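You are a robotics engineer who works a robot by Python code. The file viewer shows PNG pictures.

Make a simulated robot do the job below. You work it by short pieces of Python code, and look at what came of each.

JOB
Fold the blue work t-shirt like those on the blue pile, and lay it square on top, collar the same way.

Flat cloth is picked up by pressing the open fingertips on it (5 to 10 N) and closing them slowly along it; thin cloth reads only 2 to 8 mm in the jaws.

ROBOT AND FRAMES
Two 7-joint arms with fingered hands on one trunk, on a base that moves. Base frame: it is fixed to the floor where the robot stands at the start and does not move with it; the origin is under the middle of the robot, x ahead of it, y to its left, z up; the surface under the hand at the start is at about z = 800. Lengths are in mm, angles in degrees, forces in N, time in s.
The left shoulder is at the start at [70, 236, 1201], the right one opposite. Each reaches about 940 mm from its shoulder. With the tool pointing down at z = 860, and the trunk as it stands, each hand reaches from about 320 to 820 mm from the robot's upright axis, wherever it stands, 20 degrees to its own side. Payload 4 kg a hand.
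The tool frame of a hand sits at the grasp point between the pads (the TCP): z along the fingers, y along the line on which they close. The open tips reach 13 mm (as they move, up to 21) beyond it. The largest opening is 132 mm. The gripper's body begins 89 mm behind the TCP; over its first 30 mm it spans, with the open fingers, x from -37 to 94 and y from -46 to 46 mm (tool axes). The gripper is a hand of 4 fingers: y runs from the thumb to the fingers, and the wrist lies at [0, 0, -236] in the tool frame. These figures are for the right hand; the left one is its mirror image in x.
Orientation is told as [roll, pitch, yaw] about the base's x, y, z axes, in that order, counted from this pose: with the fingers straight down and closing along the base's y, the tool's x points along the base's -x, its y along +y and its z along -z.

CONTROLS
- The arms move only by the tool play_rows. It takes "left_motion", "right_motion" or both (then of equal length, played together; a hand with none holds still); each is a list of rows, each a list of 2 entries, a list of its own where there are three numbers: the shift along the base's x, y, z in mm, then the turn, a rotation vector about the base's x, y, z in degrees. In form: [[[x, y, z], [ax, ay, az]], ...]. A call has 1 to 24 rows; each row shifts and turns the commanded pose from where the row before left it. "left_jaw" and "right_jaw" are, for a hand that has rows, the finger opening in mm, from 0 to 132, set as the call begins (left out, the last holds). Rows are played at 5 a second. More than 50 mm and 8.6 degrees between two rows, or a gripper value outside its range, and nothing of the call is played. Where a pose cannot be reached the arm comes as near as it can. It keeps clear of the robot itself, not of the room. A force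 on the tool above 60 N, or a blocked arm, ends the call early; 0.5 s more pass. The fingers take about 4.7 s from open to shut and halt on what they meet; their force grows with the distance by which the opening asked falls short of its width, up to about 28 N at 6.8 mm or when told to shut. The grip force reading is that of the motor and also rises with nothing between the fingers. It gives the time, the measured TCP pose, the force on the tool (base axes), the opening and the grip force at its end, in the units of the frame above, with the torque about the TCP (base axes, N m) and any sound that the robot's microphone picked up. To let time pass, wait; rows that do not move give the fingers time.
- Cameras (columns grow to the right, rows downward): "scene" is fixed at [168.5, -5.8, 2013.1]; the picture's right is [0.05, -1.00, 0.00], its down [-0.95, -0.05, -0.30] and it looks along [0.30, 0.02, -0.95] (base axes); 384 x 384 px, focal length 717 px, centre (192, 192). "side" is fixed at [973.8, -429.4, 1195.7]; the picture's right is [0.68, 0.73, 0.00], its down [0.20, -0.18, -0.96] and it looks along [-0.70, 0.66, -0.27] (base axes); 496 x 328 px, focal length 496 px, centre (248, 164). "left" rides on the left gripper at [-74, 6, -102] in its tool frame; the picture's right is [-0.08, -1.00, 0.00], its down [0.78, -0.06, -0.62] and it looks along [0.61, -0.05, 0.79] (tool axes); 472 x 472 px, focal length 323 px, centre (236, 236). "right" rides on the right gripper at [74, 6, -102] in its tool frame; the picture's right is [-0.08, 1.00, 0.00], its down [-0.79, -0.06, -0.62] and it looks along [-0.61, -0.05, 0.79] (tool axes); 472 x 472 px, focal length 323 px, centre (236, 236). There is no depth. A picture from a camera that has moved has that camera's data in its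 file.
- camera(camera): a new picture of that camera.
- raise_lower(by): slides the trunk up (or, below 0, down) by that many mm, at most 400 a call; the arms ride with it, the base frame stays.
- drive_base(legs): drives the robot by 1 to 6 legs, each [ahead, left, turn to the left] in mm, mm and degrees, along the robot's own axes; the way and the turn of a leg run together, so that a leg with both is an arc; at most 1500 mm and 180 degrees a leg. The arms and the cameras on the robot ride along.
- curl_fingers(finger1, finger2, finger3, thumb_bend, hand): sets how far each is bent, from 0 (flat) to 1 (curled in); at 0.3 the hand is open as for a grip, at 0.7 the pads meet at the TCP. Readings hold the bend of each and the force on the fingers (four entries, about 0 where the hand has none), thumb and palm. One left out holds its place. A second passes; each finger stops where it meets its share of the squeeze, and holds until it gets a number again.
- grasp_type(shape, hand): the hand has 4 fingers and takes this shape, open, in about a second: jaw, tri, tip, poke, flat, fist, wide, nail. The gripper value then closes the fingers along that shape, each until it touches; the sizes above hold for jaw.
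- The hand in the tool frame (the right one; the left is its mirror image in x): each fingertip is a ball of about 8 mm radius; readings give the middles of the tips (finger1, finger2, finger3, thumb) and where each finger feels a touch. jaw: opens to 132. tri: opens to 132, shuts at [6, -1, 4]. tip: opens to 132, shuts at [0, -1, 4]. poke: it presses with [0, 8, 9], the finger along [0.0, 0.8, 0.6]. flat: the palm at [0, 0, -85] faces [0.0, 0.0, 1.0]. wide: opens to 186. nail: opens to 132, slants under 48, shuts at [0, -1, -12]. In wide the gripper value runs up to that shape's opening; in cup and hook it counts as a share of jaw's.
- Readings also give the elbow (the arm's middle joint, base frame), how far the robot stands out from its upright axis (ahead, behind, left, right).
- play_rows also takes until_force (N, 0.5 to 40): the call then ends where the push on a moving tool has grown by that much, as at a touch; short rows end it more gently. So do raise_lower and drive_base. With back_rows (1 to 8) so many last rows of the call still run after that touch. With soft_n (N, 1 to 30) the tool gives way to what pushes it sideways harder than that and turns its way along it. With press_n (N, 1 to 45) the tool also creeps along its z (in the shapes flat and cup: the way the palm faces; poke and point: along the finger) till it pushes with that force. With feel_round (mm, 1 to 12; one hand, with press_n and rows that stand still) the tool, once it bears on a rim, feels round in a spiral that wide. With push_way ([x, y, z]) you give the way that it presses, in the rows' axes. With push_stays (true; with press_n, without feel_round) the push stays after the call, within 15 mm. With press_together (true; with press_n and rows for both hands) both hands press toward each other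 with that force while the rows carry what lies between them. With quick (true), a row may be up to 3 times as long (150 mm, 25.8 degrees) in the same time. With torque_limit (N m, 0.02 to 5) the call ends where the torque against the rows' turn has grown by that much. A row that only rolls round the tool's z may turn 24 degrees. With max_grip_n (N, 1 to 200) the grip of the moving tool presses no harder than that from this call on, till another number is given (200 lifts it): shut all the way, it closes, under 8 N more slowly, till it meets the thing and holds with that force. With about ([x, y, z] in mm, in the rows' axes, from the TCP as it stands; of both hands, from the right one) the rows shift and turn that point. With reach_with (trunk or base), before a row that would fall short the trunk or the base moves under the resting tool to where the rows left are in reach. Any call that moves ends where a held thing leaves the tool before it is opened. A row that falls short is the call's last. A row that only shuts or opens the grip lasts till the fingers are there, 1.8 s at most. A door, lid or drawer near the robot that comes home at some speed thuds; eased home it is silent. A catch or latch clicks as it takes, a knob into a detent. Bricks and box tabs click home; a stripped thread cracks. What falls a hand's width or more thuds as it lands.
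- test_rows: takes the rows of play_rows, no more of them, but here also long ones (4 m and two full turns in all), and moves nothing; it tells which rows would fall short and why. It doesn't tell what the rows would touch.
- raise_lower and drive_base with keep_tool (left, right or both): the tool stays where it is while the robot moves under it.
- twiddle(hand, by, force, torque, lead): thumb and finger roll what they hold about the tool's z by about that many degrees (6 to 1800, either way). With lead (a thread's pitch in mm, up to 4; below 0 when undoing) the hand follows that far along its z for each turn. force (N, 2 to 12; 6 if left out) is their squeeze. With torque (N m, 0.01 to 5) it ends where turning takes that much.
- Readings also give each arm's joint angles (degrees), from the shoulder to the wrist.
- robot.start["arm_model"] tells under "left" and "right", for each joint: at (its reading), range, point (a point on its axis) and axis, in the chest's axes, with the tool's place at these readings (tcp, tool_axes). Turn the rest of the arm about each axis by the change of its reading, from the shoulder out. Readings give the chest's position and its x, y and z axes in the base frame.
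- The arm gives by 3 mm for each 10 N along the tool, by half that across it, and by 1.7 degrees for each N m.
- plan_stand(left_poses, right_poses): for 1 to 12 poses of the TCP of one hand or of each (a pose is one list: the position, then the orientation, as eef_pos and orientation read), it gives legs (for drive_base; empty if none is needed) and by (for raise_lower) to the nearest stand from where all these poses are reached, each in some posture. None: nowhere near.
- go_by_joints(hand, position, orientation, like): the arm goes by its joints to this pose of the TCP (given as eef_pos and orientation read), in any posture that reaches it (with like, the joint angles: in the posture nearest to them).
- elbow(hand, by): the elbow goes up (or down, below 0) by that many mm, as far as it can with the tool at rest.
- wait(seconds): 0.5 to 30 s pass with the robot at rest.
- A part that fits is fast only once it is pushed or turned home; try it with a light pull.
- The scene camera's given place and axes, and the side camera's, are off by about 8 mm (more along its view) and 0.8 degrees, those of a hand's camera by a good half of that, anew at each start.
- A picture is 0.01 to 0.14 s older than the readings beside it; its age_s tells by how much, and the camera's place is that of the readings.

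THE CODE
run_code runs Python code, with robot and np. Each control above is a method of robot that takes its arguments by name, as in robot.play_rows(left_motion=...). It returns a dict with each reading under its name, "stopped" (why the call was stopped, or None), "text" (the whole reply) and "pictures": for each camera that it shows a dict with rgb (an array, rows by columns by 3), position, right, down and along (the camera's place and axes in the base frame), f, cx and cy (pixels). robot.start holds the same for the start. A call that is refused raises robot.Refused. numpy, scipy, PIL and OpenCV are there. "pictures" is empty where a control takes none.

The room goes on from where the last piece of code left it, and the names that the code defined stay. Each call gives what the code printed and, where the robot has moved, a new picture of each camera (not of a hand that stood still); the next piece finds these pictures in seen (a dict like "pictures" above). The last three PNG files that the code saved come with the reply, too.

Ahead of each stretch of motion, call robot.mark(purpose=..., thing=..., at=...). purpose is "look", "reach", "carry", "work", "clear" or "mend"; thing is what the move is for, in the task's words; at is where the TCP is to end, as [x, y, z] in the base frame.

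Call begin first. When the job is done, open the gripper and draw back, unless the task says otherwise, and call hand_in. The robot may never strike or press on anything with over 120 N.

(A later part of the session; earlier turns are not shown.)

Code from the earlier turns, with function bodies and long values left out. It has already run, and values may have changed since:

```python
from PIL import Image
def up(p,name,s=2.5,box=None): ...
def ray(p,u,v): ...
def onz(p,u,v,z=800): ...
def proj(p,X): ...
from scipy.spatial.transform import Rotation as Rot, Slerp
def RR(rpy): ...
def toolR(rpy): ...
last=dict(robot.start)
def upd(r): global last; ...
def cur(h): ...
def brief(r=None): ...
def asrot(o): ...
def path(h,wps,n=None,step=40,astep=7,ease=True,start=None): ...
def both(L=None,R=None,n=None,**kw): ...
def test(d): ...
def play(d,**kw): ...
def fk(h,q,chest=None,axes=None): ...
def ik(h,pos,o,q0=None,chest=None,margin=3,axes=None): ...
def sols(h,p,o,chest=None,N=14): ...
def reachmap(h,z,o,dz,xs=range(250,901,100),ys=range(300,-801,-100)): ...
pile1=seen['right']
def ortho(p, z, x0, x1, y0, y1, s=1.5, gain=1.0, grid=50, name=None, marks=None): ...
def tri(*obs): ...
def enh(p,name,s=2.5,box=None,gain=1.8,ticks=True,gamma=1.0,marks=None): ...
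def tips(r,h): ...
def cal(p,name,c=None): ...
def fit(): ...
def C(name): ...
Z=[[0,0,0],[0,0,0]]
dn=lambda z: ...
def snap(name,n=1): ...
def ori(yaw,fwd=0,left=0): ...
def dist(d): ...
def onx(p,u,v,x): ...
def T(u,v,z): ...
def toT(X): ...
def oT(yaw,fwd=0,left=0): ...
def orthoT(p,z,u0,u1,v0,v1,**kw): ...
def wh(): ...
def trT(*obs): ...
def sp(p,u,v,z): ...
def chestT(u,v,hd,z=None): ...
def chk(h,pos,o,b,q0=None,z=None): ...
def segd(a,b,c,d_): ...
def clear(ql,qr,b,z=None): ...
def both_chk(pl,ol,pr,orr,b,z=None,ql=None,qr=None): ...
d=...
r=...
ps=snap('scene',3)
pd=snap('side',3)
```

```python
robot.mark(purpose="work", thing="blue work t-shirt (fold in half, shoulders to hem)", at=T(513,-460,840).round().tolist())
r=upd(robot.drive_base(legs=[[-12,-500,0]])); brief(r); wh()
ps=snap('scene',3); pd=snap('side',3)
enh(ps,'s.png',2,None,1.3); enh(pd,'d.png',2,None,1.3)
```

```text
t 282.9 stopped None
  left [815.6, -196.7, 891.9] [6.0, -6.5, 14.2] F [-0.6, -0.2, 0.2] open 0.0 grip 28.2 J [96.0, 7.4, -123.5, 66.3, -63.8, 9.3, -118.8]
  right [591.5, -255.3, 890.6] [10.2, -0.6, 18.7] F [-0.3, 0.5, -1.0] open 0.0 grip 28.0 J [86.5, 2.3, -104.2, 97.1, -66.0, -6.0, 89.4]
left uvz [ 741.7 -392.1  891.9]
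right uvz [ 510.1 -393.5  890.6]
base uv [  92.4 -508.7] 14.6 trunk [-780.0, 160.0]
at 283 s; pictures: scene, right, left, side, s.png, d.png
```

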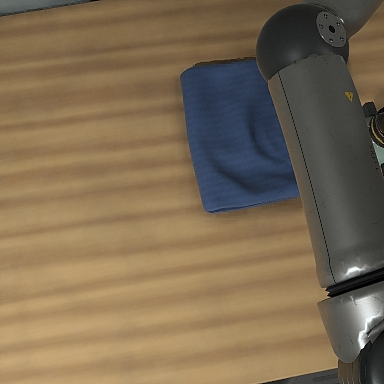

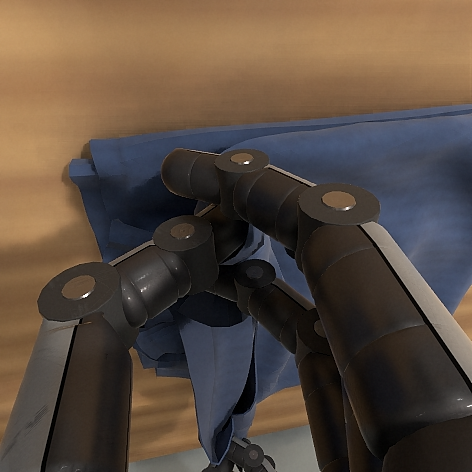

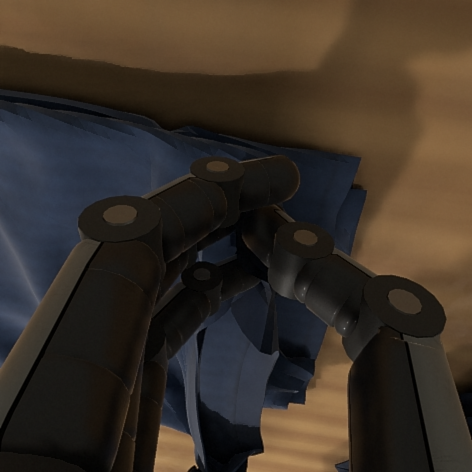

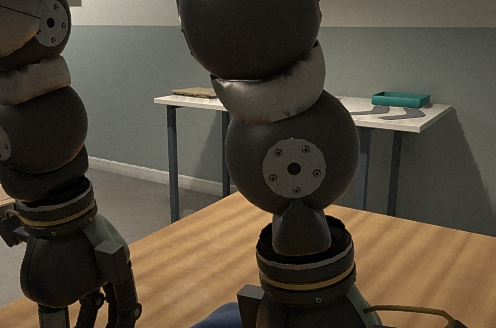

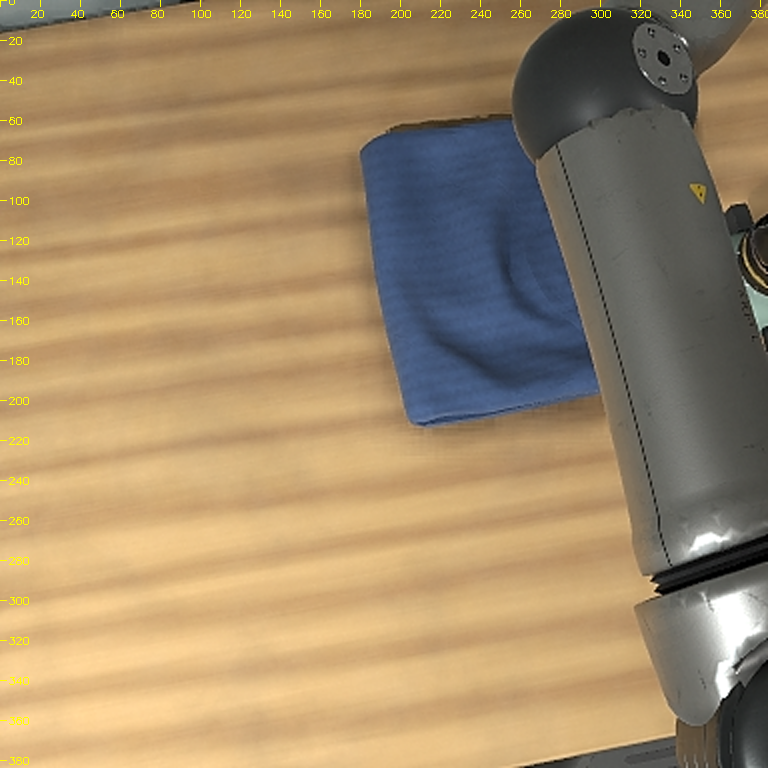

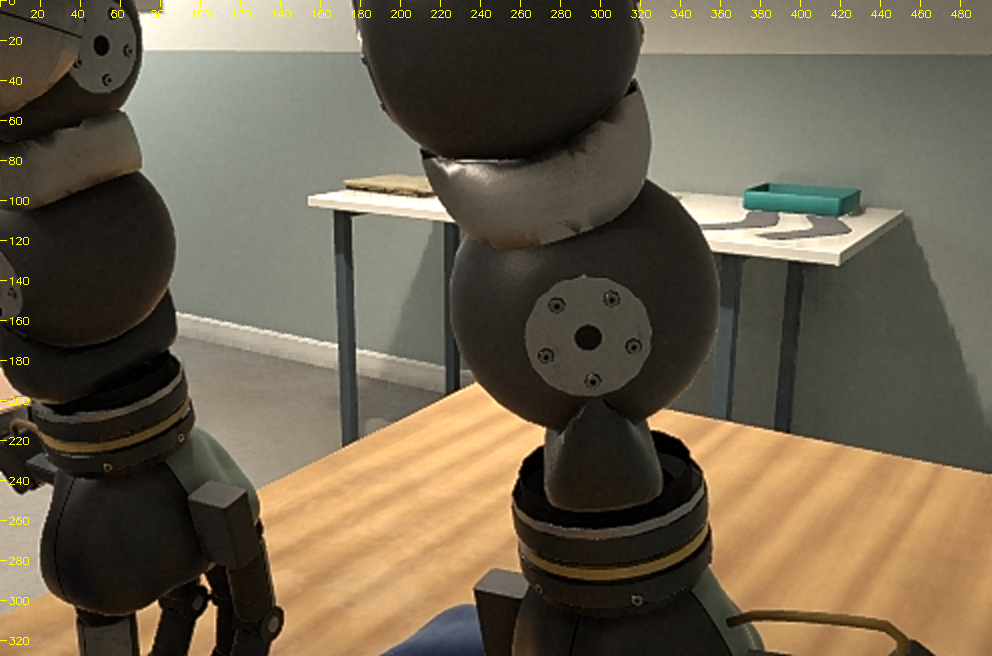

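```python
pl=snap('left',4); pr=snap('right',4)
a=orthoT(ps,820,420,860,-520,-40,s=1.6,gain=1.4)
Image.fromarray(a).save('s.png')
b=orthoT(pl,806,440,860,-560,-200,s=1.6,gain=2.8); c=orthoT(pr,806,440,860,-560,-200,s=1.6,gain=1.7)
Image.fromarray(np.hstack([b,c])).save('o.png')
Image.fromarray(np.hstack([enh(pl,None,1.6,None,3.0),enh(pr,None,1.6,None,1.9)])).save('h.png')
```

```text
at 283 s; pictures: s.png, o.png, h.png
```

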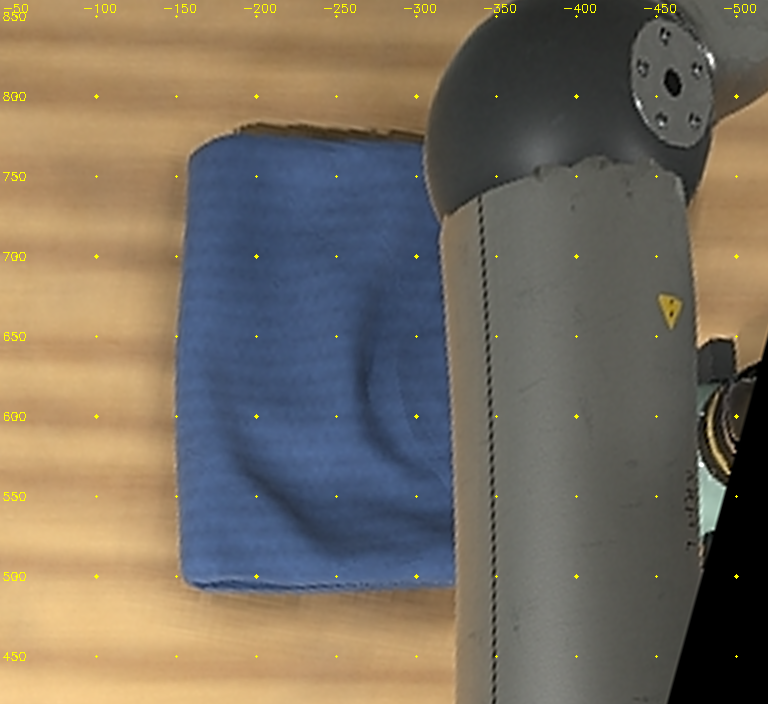

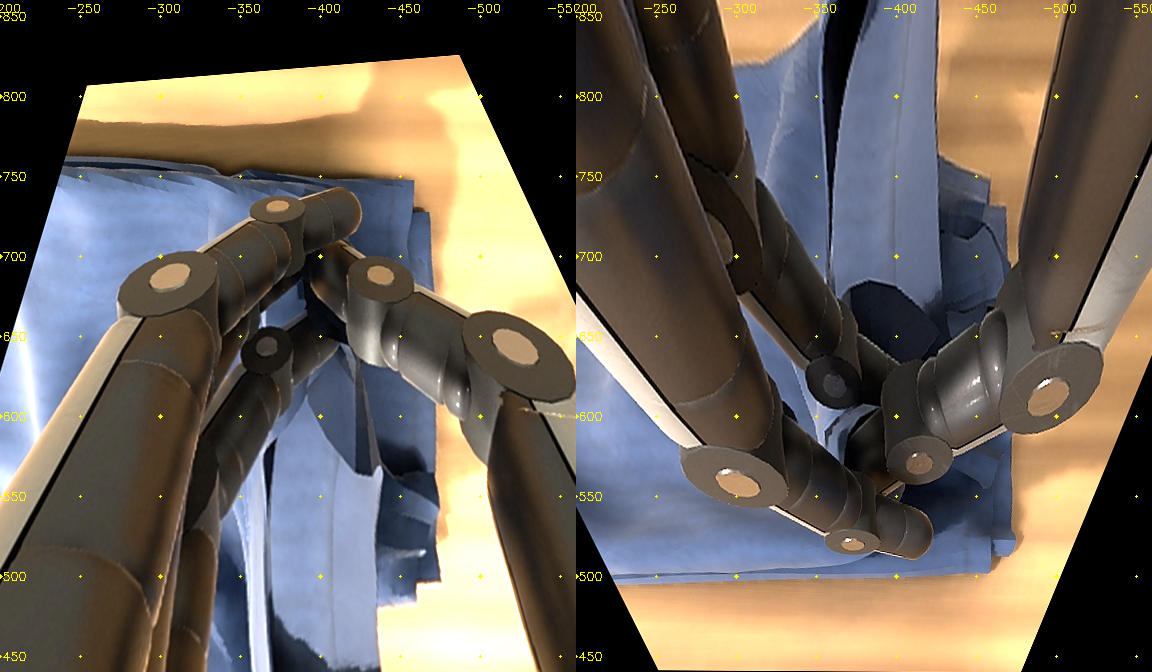

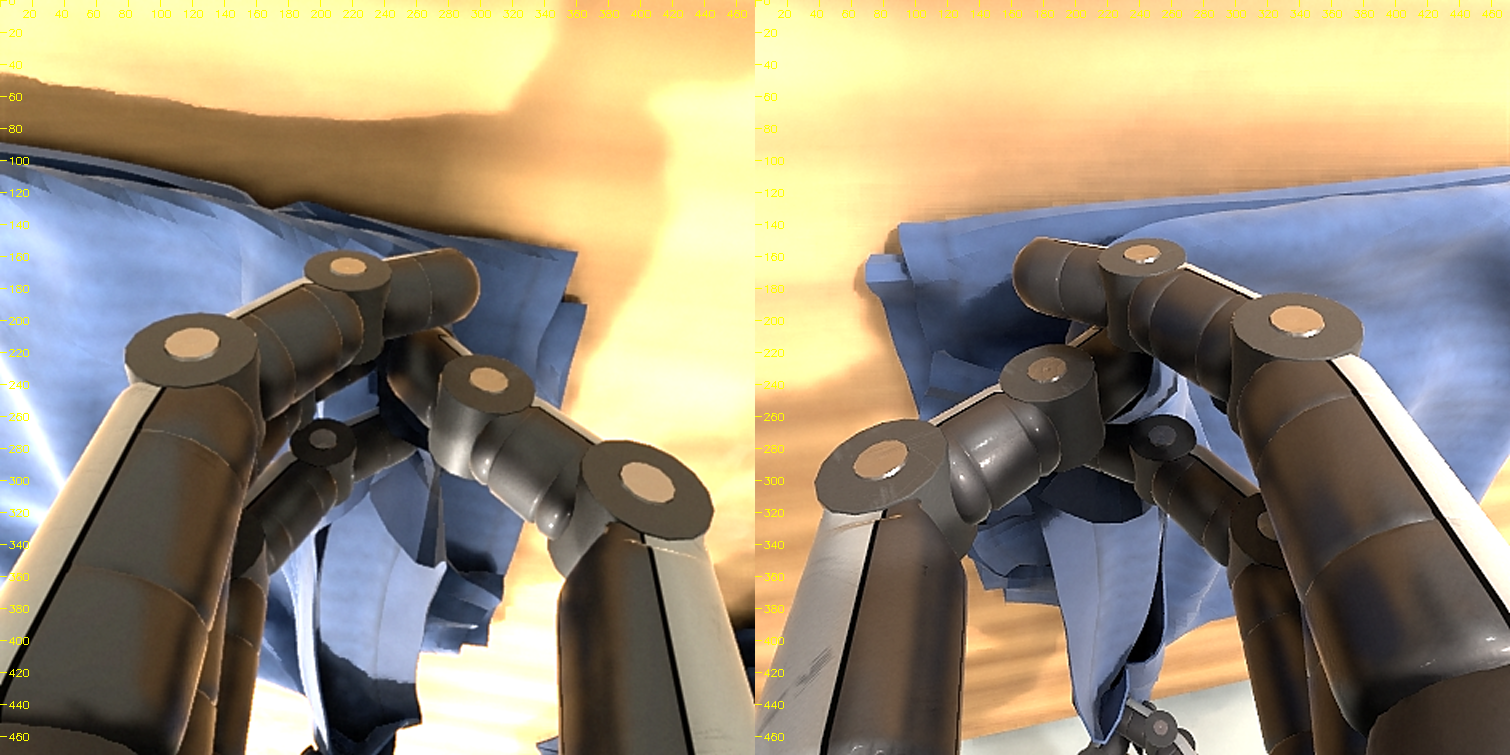

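```python
pp=cal(pile1,'right')
enh(pp,'h.png',2,None,1.8)
ortho(pp,845,380,780,-830,-380,s=2,gain=1.9,name='o.png')
print(pp['position'],pp['along'])
print(last.keys())
for k in last:
    if 'tip' in k: print(k,last[k])
```

```text
[ 564.4 -379.3 1291.9] [ 0.2 -0.6 -0.8]
dict_keys(['stopped', 'text', 't', 'left_eef_pos', 'left_orientation', 'left_contact_force', 'left_moment', 'left_opening', 'left_finger_force', 'left_shape', 'left_bend', 'left_finger forces', 'left_fingertips', 'left_joint angles', 'left_elbow', 'right_eef_pos', 'right_orientation', 'right_contact_force', 'right_moment', 'right_opening', 'right_finger_force', 'right_shape', 'right_bend', 'right_finger forces', 'right_fingertips', 'right_joint angles', 'right_elbow', 'trunk travel left (down, up)', 'robot x, y, heading', 'stands out', 'chest position', 'chest axes', 'pictures', 'arm_model', "right joints allow a turn about the tool's z of", "left joints allow a turn about the tool's z of", 'stopped in row 5 (right hand)', 'left_mean force', 'right_mean force', 'stopped in row 13 (right hand)', 'stopped in row 9 (left hand)', 'left_touch', 'right_touch', 'stopped in row 6 (right hand)', 'stopped in row 7 (left hand)'])
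left_fingertips [[-23.1, -8.3, -0.2], [-0.6, 8.7, 8.1], [22.5, -3.6, 1.4], [-0.1, -8.8, 2.7]]
right_fingertips [[22.6, -13.9, -2.3], [0.1, 12.2, 8.2], [-22.5, -11.6, -0.9], [0.0, -3.6, -1.4]]
at 283 s; pictures: h.png, o.png
```

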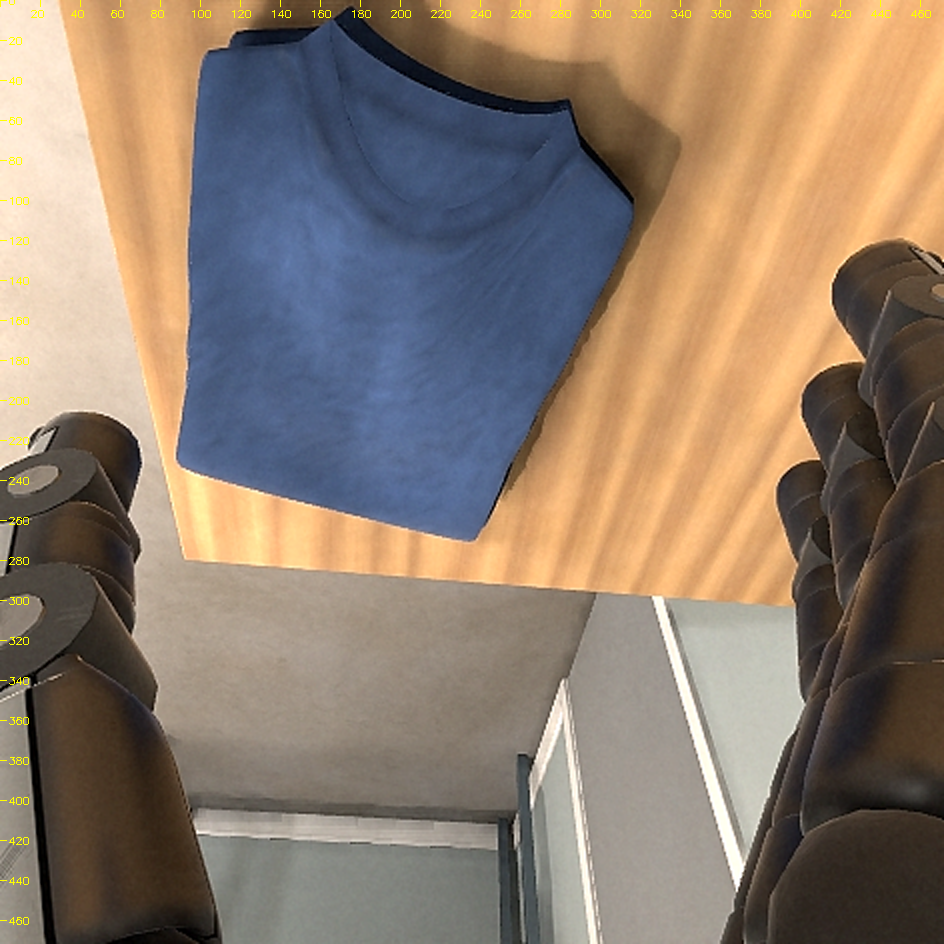

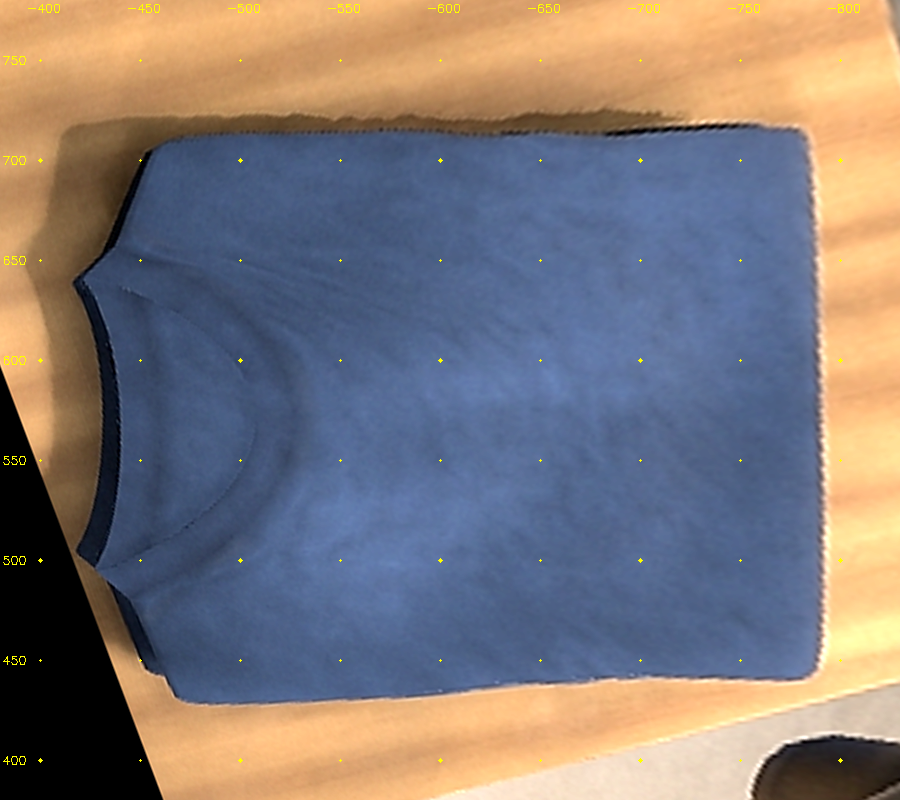

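```python
import time
AX=91.8
ea=np.array([np.cos(np.radians(AX)),np.sin(np.radians(AX)),0]); eb=np.array([ea[1],-ea[0],0])   # ea toward collar, eb toward +x
PC=np.array([573.,-600,0])
def PW(a,b,z): return PC+ea*a+eb*b+np.array([0,0,z])
def oP(lean,dy=0,fwd=0): return Rot.from_euler('z',AX-90,degrees=True)*ori(180+dy,fwd,-lean)
def lay(a,z,lean,w=113): return (PW(a,-w,z),oP(lean)),(PW(a,w,z),oP(lean))
LP=[(-190,1190,0),(-100,1060,10),(20,940,25),(125,865,40),(190,910,40)]
qL0=np.array([110,20,-120,110,-60,0,50.]); qR0=np.array([90,10,-110,70,-60,0,-80.])
def evalb(b,z,LP=LP,verbose=False,mg=6):
    ql,qr=qL0.copy(),qR0.copy(); worst=0; cl=999
    c,A=chestT(*b,z=z)
    for a_,z_,le in LP:
        (p1,o1),(p2,o2)=lay(a_,z_,le)
        ql,e1=ik('left',p1,o1,q0=ql,chest=c,axes=A,margin=mg); qr,e2=ik('right',p2,o2,q0=qr,chest=c,axes=A,margin=mg)
        k=clear(ql,qr,b,z); cl=min(cl,k[0]); worst=max(worst,e1,e2)
        if verbose: print(a_,z_,'L',ql.round(0),round(e1,1),'R',qr.round(0),round(e2,1),k)
    return worst,cl
t0=time.time(); res=[]
for hd in (0,20,40):
  for u in (-180,-110,-40):
    for v in (-600,-700,-800,-900):
      for z in (1400,):
        w,cl=evalb((u,v,hd),z); res.append((round(w,1),cl,u,v,hd,z))
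for r_ in sorted(res)[:20]: print(r_)
print(time.time()-t0)
```

```text
(np.float64(100.9), 180, -40, -700, 20, 1400)
(np.float64(114.0), 144, -40, -800, 40, 1400)
(np.float64(118.1), 158, -110, -800, 40, 1400)
(np.float64(127.9), 164, -110, -700, 20, 1400)
(np.float64(132.0), 170, -40, -600, 0, 1400)
(np.float64(140.0), 171, -40, -900, 40, 1400)
(np.float64(147.0), 165, -180, -800, 40, 1400)
(np.float64(152.1), 163, -40, -600, 20, 1400)
(np.float64(154.5), 183, -40, -800, 20, 1400)
(np.float64(156.9), 162, -110, -600, 20, 1400)
(np.float64(157.4), 132, -110, -600, 0, 1400)
(np.float64(159.8), 134, -180, -700, 20, 1400)
(np.float64(161.8), 112, -180, -600, 0, 1400)
(np.float64(165.6), 166, -110, -900, 40, 1400)
(np.float64(166.3), 124, -180, -600, 20, 1400)
(np.float64(175.4), 149, -110, -700, 40, 1400)
(np.float64(178.1), 164, -110, -800, 20, 1400)
(np.float64(181.5), 167, -110, -700, 0, 1400)
(np.float64(183.2), 187, -180, -700, 40, 1400)
(np.float64(184.7), 174, -40, -700, 0, 1400)
13.556591272354126
at 283 s; pictures: none, as the robot has not moved
```

```python
for b,z in(((-40,-700,20),1400),((-40,-700,20),1300),((-40,-800,30),1300),((-60,-700,0),1300)):
    print(b,z); evalb(b,z,verbose=True,mg=3)
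```

```text
(-40, -700, 20) 1400
-190 1190 L [131. -20. -94. 105. -51.  29. 104.] 66.3 R [ 149.   65. -144.  122.  -81.   19. -100.] 11.2 (171, [[219.0, -513.0, 1608.0], [309.0, -1151.0, 1527.0]])
-100 1060 L [ 110.  -20. -110.  105.  -49.   11.   95.] 0.0 R [ 120.   42. -139.  113.  -67.   11.  -85.] 0.0 (218, [[277.0, -490.0, 1502.0], [413.0, -1017.0, 1515.0]])
20 940 L [  94.    3. -130.  107.  -28.    4.   66.] 0.0 R [  95.    6. -140.   73.  -69.   22.  -84.] 0.0 (199, [[274.0, -339.0, 1406.0], [438.0, -792.0, 1408.0]])
125 865 L [  83.   18. -139.   90.  -12.   24.   44.] 0.0 R [  74.  -16. -144.   29.  -81.   26. -100.] 70.2 (175, [[227.0, -261.0, 1336.0], [357.0, -684.0, 1287.0]])
190 910 L [  90.   24. -141.   92.  -14.   31.   42.] 0.0 R [  80.  -20. -144.   32.  -81.   31.  -97.] 94.8 (174, [[208.0, -227.0, 1379.0], [354.0, -665.0, 1322.0]])
(-40, -700, 20) 1300
-190 1190 L [156. -20. -96.  98. -31.  50. 114.] 38.1 R [ 160.   55. -144.  120.  -81.   32.  -98.] 44.1 (139, [[116.0, -550.0, 1589.0], [292.0, -1121.0, 1494.0]])
-100 1060 L [ 140.  -19. -112.  110.  -24.   29.  109.] 0.0 R [ 136.   40. -142.  116.  -70.   24.  -86.] 0.0 (207, [[192.0, -517.0, 1539.0], [376.0, -1023.0, 1483.0]])
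20 940 L [ 119.   -4. -138.  117.   -9.   12.   83.] 0.0 R [ 109.    7. -141.   84.  -70.   30.  -82.] 0.0 (197, [[253.0, -389.0, 1449.0], [429.0, -805.0, 1393.0]])
125 865 L [ 100.   18. -144.  104.   -7.   25.   54.] 0.0 R [  90.  -13. -144.   49.  -81.   34.  -93.] 59.3 (169, [[228.0, -254.0, 1333.0], [386.0, -691.0, 1278.0]])
190 910 L [ 106.   26. -144.  104.  -12.   33.   50.] 0.0 R [  95.  -18. -144.   48.  -81.   39.  -93.] 86.4 (163, [[192.0, -218.0, 1365.0], [370.0, -670.0, 1306.0]])
(-40, -800, 30) 1300
-190 1190 L [156. -20. -95. 100. -37.  52. 101.] 0.4 R [ 164.   55. -144.  126.  -81.   35.  -82.] 35.1 (143, [[89.0, -625.0, 1588.0], [347.0, -1165.0, 1500.0]])
-100 1060 L [ 138.  -13. -114.  115.  -27.   28.   94.] 0.0 R [ 137.   40. -142.  118.  -69.   26.  -74.] 0.0 (206, [[157.0, -536.0, 1538.0], [423.0, -1043.0, 1488.0]])
20 940 L [ 117.    2. -138.  112.  -15.   21.   67.] 0.0 R [ 109.    6. -144.   80.  -68.   36.  -75.] 0.0 (192, [[186.0, -410.0, 1437.0], [438.0, -817.0, 1392.0]])
125 865 L [  99.   15. -144.   91.  -11.   40.   44.] 0.0 R [  89.  -11. -144.   45.  -81.   38.  -89.] 74.7 (172, [[160.0, -328.0, 1329.0], [388.0, -728.0, 1273.0]])
190 910 L [ 104.   20. -144.   88.  -16.   49.   40.] 0.0 R [  94.  -15. -144.   43.  -81.   41.  -89.] 105.2 (175, [[137.0, -309.0, 1356.0], [373.0, -712.0, 1300.0]])
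(-60, -700, 0) 1300
-190 1190 L [128. -16. -86.  91. -81.  37.  98.] 0.0 R [ 135.   33. -124.   96.  -81.   36. -113.] 0.0 (160, [[262.0, -590.0, 1505.0], [236.0, -1102.0, 1507.0]])
-100 1060 L [109.   5. -95. 118. -68.  14. 104.] 0.0 R [ 119.   14. -124.   89.  -76.   27. -100.] 0.0 (189, [[339.0, -466.0, 1415.0], [318.0, -996.0, 1452.0]])
20 940 L [  92.   37. -109.  127.  -50.   -2.   74.] 0.0 R [  99.  -20. -136.   49.  -81.   33. -105.] 16.5 (159, [[305.0, -280.0, 1304.0], [328.0, -797.0, 1328.0]])
125 865 L [  82.   57. -117.  114.  -34.   14.   40.] 0.0 R [  89.  -20. -127.   49.  -81.   14. -101.] 138.7 (210, [[217.0, -188.0, 1257.0], [327.0, -793.0, 1279.0]])
190 910 L [  89.   66. -117.  114.  -43.   23.   35.] 0.0 R [  94.  -20. -121.   51.  -81.   15. -100.] 174.6 (215, [[176.0, -159.0, 1285.0], [327.0, -792.0, 1308.0]])
at 283 s; pictures: none, as the robot has not moved
```

```python
LP=[(-185,1190,45),(-60,1030,35),(125,865,25),(150,920,20)]
t0=time.time(); res=[]
for hd in (-10,0,10,20):
  for u in (-120,-60,0):
    for v in (-500,-560,-620,-680):
      for z in (1330,1440):
        w,cl=evalb((u,v,hd),z,LP=LP,mg=4); res.append((round(w,1),cl,u,v,hd,z))
for r_ in sorted(res)[:14]: print(r_)
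print(time.time()-t0)
b=sorted(res)[0]; evalb(b[2:5],b[5],LP=LP,verbose=True,mg=4)
```

```text
(np.float64(28.0), 146, 0, -560, -10, 1440)
(np.float64(32.2), 150, 0, -620, 0, 1440)
(np.float64(35.7), 151, 0, -680, 10, 1440)
(np.float64(40.4), 122, 0, -560, -10, 1330)
(np.float64(41.0), 153, 0, -680, 0, 1440)
(np.float64(44.2), 154, 0, -500, -10, 1440)
(np.float64(46.2), 125, 0, -620, 0, 1330)
(np.float64(48.8), 141, -60, -500, -10, 1440)
(np.float64(49.7), 125, 0, -680, 10, 1330)
(np.float64(52.4), 152, -60, -620, 0, 1440)
(np.float64(53.6), 141, 0, -620, -10, 1440)
(np.float64(55.6), 137, 0, -680, 0, 1330)
(np.float64(60.3), 152, 0, -560, 0, 1440)
(np.float64(60.5), 151, -60, -680, 10, 1440)
35.41045355796814
-185 1190 L [ 90.   2. -95. 115. -42. -16. 103.] 0.0 R [ 123.    3. -143.   99.  -80.   20. -104.] 28.0 (146, [[449.0, -420.0, 1436.0], [329.0, -857.0, 1609.0]])
-60 1030 L [  80.   15. -112.  118.  -36.  -22.   86.] 0.0 R [  99.  -12. -143.   72.  -76.   21. -102.] 0.0 (156, [[451.0, -340.0, 1370.0], [374.0, -775.0, 1470.0]])
125 865 L [  71.   32. -129.  110.  -22.  -19.   59.] 0.0 R [  49.  -19.  -49.   22.  -58.  -80. -168.] 26.7 (198, [[419.0, -230.0, 1322.0], [304.0, -715.0, 1248.0]])
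150 920 L [  80.   34. -129.  120.  -32.  -22.   68.] 0.0 R [  47.  -19.  -35.   32.  -63.  -91. -168.] 18.6 (204, [[429.0, -220.0, 1370.0], [301.0, -720.0, 1241.0]])
at 283 s; pictures: none, as the robot has not moved
```

```python
def lay2(a,z,lean,fr=0,w=113,ll=None): return (PW(a,-w,z),oP(lean if ll is None else ll)),(PW(a,w,z),oP(lean,fwd=fr))
def evalb(b,z,LP,verbose=False,mg=4):
    ql,qr=qL0.copy(),np.array([120,10,-135,100,-75,20,-100.]); worst=0; cl=999
    c,A=chestT(*b,z=z)
    for w_ in LP:
        (p1,o1),(p2,o2)=lay2(*w_)
        ql,e1=ik('left',p1,o1,q0=ql,chest=c,axes=A,margin=mg); qr,e2=ik('right',p2,o2,q0=qr,chest=c,axes=A,margin=mg)
        k=clear(ql,qr,b,z); cl=min(cl,k[0]); worst=max(worst,e1,e2)
        if verbose: print(w_,'L',ql.round(0),round(e1,1),'R',qr.round(0),round(e2,1),k)
    return worst,cl
LP=[(-185,1190,35,10),(-60,1030,30,10),(30,940,25,10),(125,865,20,10),(140,920,15,10)]
t0=time.time(); res=[]
for hd in (-10,0,10):
  for u in (-50,0,40):
    for v in (-520,-570,-620,-670):
      for z in (1360,1440):
        w,cl=evalb((u,v,hd),z,LP); res.append((round(w,1),cl,u,v,hd,z))
for r_ in sorted(res)[:24]: print(r_)
print(time.time()-t0)
b=sorted(res)[0]; evalb(b[2:5],b[5],LP,verbose=True)
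```

```text
(np.float64(0.0), 124, 40, -520, -10, 1360)
(np.float64(0.0), 127, 0, -520, -10, 1360)
(np.float64(0.0), 129, 40, -620, 0, 1360)
(np.float64(0.0), 132, 0, -620, 0, 1360)
(np.float64(0.0), 132, 40, -520, -10, 1440)
(np.float64(0.0), 135, 40, -670, 10, 1360)
(np.float64(0.0), 140, 40, -670, 10, 1440)
(np.float64(0.1), 117, 40, -620, -10, 1440)
(np.float64(0.1), 126, 0, -570, -10, 1440)
(np.float64(0.1), 128, 40, -670, 0, 1440)
(np.float64(0.1), 134, 40, -620, 0, 1440)
(np.float64(0.2), 119, -50, -520, -10, 1360)
(np.float64(0.2), 125, 40, -570, -10, 1440)
(np.float64(0.2), 132, 0, -520, -10, 1440)
(np.float64(0.2), 137, 0, -620, 0, 1440)
(np.float64(0.4), 144, 0, -670, 10, 1440)
(np.float64(1.7), 120, 40, -570, -10, 1360)
(np.float64(2.1), 134, 0, -670, 0, 1440)
(np.float64(2.3), 138, 40, -570, 0, 1440)
(np.float64(2.9), 140, -50, -570, 0, 1440)
(np.float64(3.3), 136, 0, -570, 0, 1440)
(np.float64(5.2), 138, 0, -670, 10, 1360)
(np.float64(6.2), 118, -50, -570, -10, 1360)
(np.float64(6.4), 133, -50, -620, 0, 1440)
33.981910943984985
(-185, 1190, 35, 10) L [104. -13. -84. 104. -58.  -2. 119.] 0.0 R [ 139.   19. -141.  116.  -80.   15. -104.] 0.0 (134, [[445.0, -464.0, 1447.0], [285.0, -899.0, 1597.0]])
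(-60, 1030, 30, 10) L [  91.    1. -103.  120.  -50.  -17.  111.] 0.0 R [ 116.    4. -137.  106.  -73.    8.  -86.] 0.0 (132, [[487.0, -386.0, 1363.0], [385.0, -821.0, 1493.0]])
(30, 940, 25, 10) L [  85.   11. -114.  123.  -45.  -24.   99.] 0.0 R [ 103.   -7. -137.   91.  -68.    6.  -84.] 0.0 (127, [[495.0, -325.0, 1318.0], [412.0, -761.0, 1417.0]])
(125, 865, 20, 10) L [  80.   21. -125.  123.  -38.  -27.   84.] 0.0 R [  91.  -19. -139.   72.  -64.    7.  -86.] 0.0 (124, [[487.0, -255.0, 1287.0], [409.0, -692.0, 1345.0]])
(140, 920, 15, 10) L [  89.   19. -122.  130.  -49.  -23.   98.] 0.0 R [  99.  -13. -132.   81.  -64.    7.  -84.] 0.0 (127, [[497.0, -273.0, 1342.0], [412.0, -720.0, 1394.0]])
at 283 s; pictures: none, as the robot has not moved
```

```python
pl=snap('left',8); pr=snap('right',8)
enh(pl,'l.png',4,(140,190,370,472),3.2,gamma=0.8)
enh(pr,'r.png',4,(100,170,340,472),2.2,gamma=0.8)
```

```text
at 283 s; pictures: l.png, r.png
```

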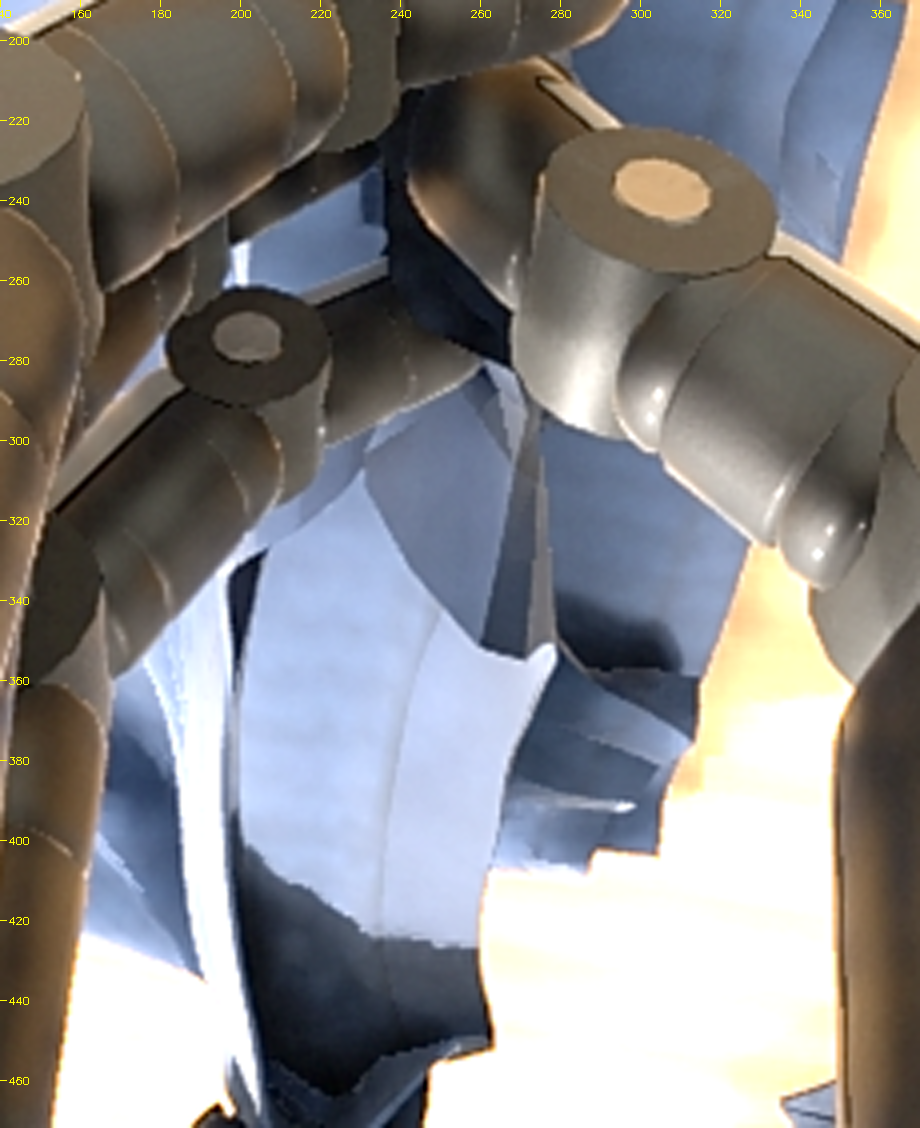

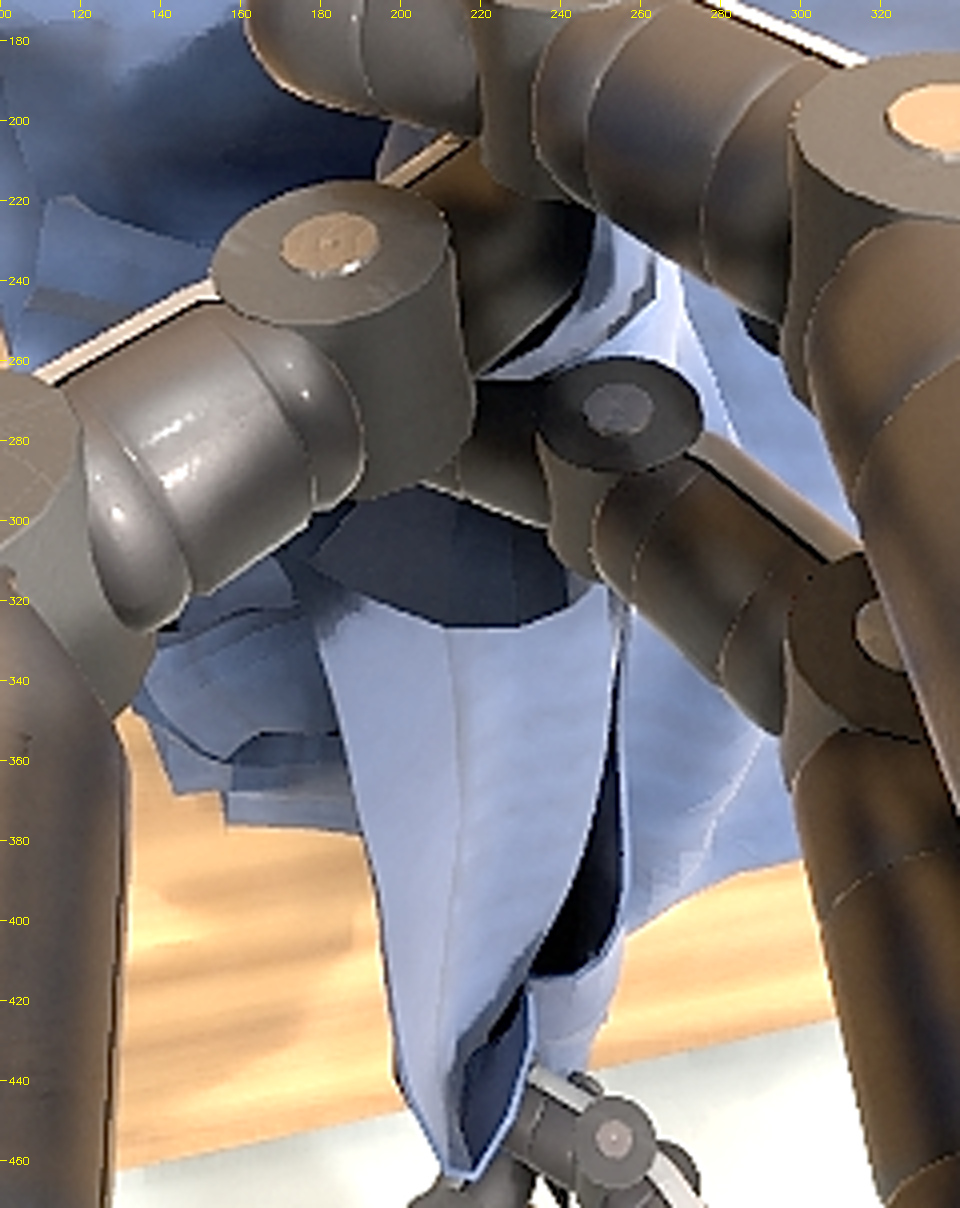

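```python
robot.mark(purpose="work", thing="blue work t-shirt (lay shoulders on the hem)", at=T(510,-434,832).round().tolist())
d=both(L=[(T(741,-417,868),None),(T(741,-434,832),oT(0,6,8))],R=[(T(510,-417,868),None),(T(510,-434,832),oT(0,0,10))],step=22)
r=test(d)
if 'short' not in r['text']:
    play(d); wh()
    ps=snap('scene',3); pl=snap('left',4); pr=snap('right',4)
    orthoT(ps,820,420,860,-520,-40,s=1.6,gain=1.4,name='s.png')
    Image.fromarray(np.hstack([enh(pl,None,1.6,None,3.0),enh(pr,None,1.6,None,1.9)])).save('h.png')
```

```text
every row is in reach
left fingertips at the last pose, as now bent (base frame): [[850.0, -240.0, 834.0], [824.0, -227.0, 825.0], [804.0, -246.0, 827.0], [828.0, -245.0, 829.0]]
right fingertips at the last pose, as now bent (base frame): [[582.0, -313.0, 831.0], [598.0, -281.0, 826.0], [626.0, -300.0, 831.0], [602.0, -297.0, 832.0]]
t 284.6 stopped None
  left [825.4, -237.3, 831.9] [7.9, -6.2, 14.0] F [-1.3, 0.4, 1.5] open 0.0 grip 27.6 J [88.0, -3.2, -126.9, 52.3, -62.2, 10.3, -119.3]
  right [601.2, -293.8, 832.5] [9.9, 0.1, 14.2] F [-0.3, 0.8, 0.4] open 0.0 grip 27.8 J [80.7, 7.5, -108.1, 97.4, -61.8, -11.5, 87.9]
left uvz [ 741.2 -433.8  831.9]
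right uvz [ 510.  -433.2  832.5]
base uv [  92.4 -508.8] 14.6 trunk [-780.0, 160.0]
at 285 s; pictures: scene, right, left, side, s.png, h.png
```

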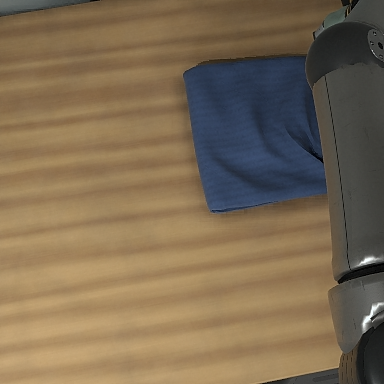

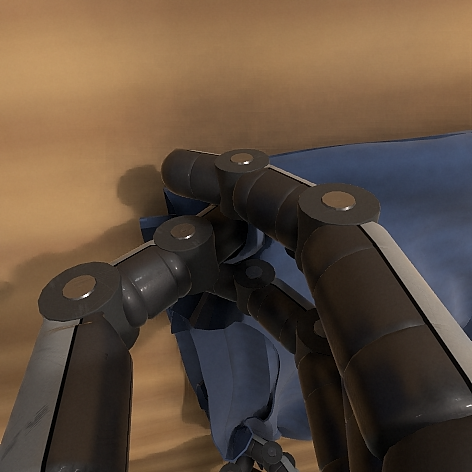

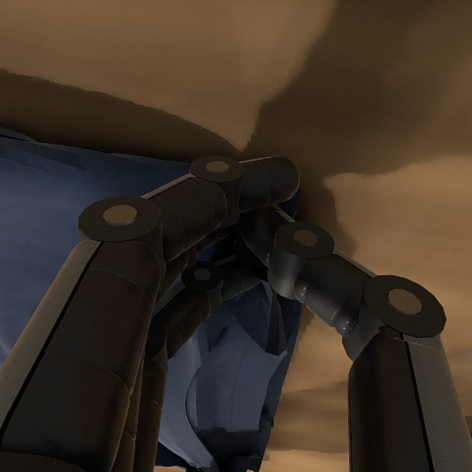

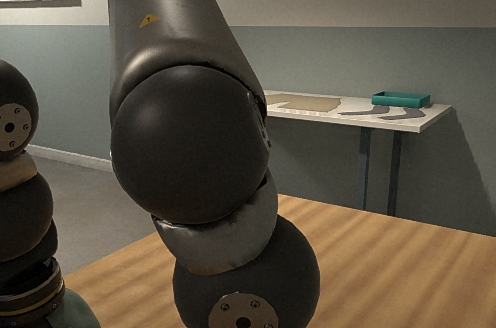

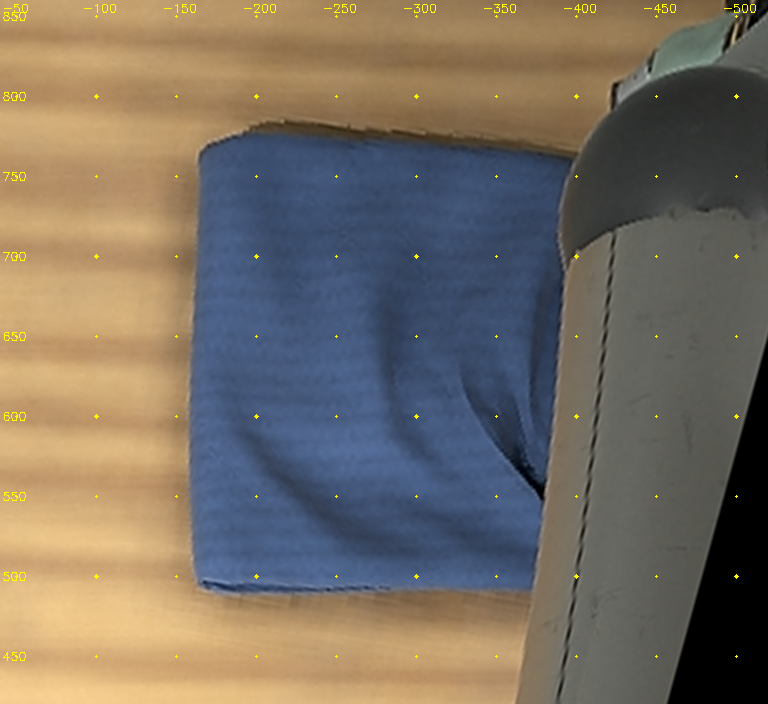

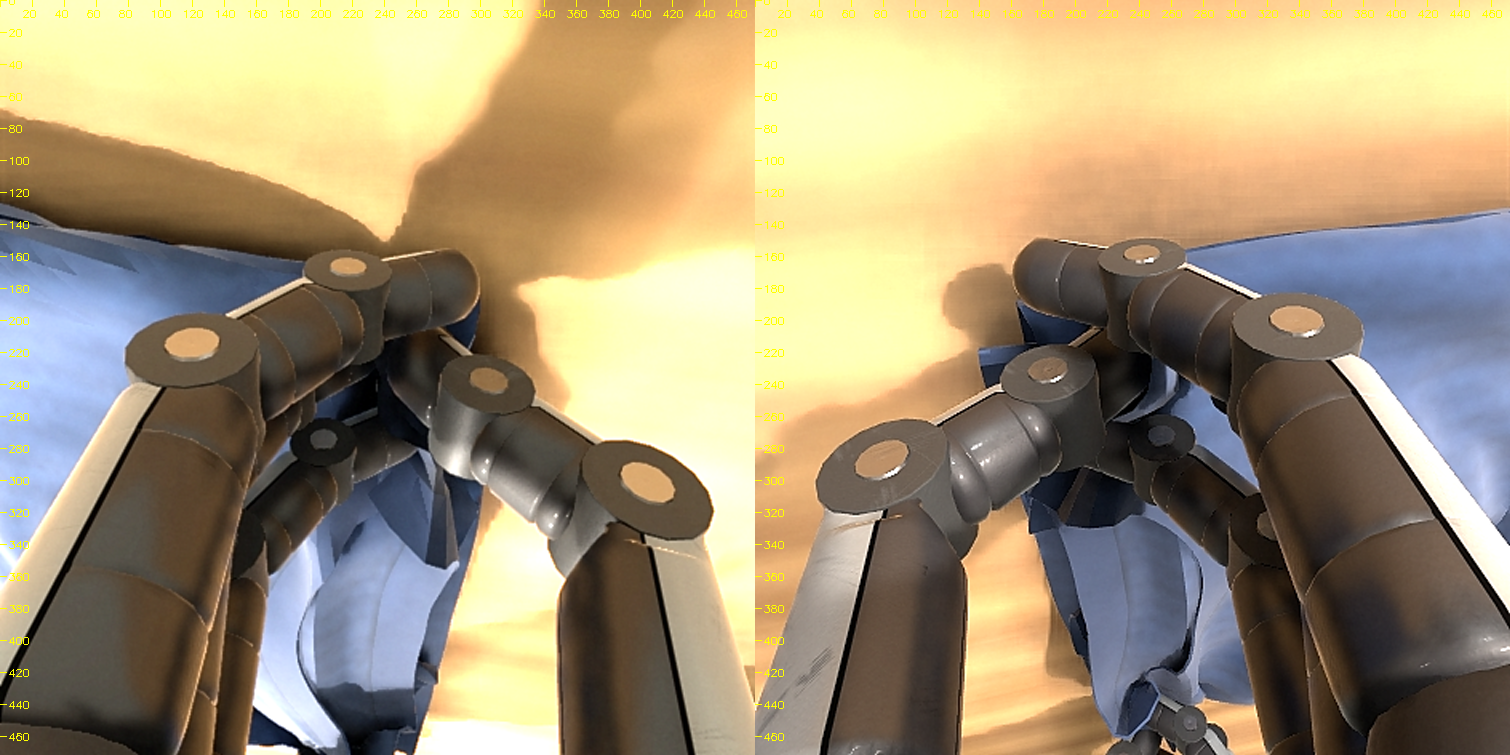

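```python
robot.mark(purpose="reach", thing="blue work t-shirt (collar end, all layers)", at=T(523,-454,830).round().tolist())
d=both(L=[(T(741,-443,833),None),(T(729,-454,831),oT(0,4,5))],R=[(T(510,-443,833),None),(T(522,-454,831),oT(0,0,5))],n=10,ease=False)
r=test(d)
if 'short' not in r['text']:
    play(d,left_jaw=50,right_jaw=50); wh()
    ps=snap('scene',3); pl=snap('left',6); pr=snap('right',6)
    b=orthoT(pl,812,440,820,-540,-300,s=2,gain=3.0); c=orthoT(pr,812,440,820,-540,-300,s=2,gain=1.8)
    Image.fromarray(np.hstack([b,c])).save('o.png')
    Image.fromarray(np.hstack([enh(pl,None,1.9,(60,100,420,472),3.2,gamma=0.8),enh(pr,None,1.9,(60,100,420,472),2.1,gamma=0.8)])).save('h.png')
```

```text
every row is in reach
left fingertips at the last pose, as now bent (base frame): [[843.0, -263.0, 832.0], [817.0, -250.0, 824.0], [797.0, -269.0, 827.0], [821.0, -268.0, 828.0]]
right fingertips at the last pose, as now bent (base frame): [[599.0, -331.0, 831.0], [615.0, -299.0, 823.0], [643.0, -317.0, 831.0], [619.0, -313.0, 831.0]]
t 287.0 stopped None
  left [818.5, -259.3, 831.5] [5.3, -3.8, 13.9] F [0.1, 0.0, 0.7] open 50.7 grip 0.1 J [87.7, -3.6, -125.3, 52.2, -62.3, 12.6, -119.6]
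  right [618.1, -311.1, 830.7] [5.2, -0.2, 14.1] F [-1.1, 0.2, -0.5] open 49.8 grip 0.1 J [82.6, 6.2, -109.9, 95.4, -64.8, -9.5, 88.4]
left uvz [ 729.1 -453.4  831.5]
right uvz [ 522.1 -454.1  830.7]
base uv [  92.4 -508.8] 14.6 trunk [-780.0, 160.0]
at 287 s; pictures: scene, right, left, side, o.png, h.png
```

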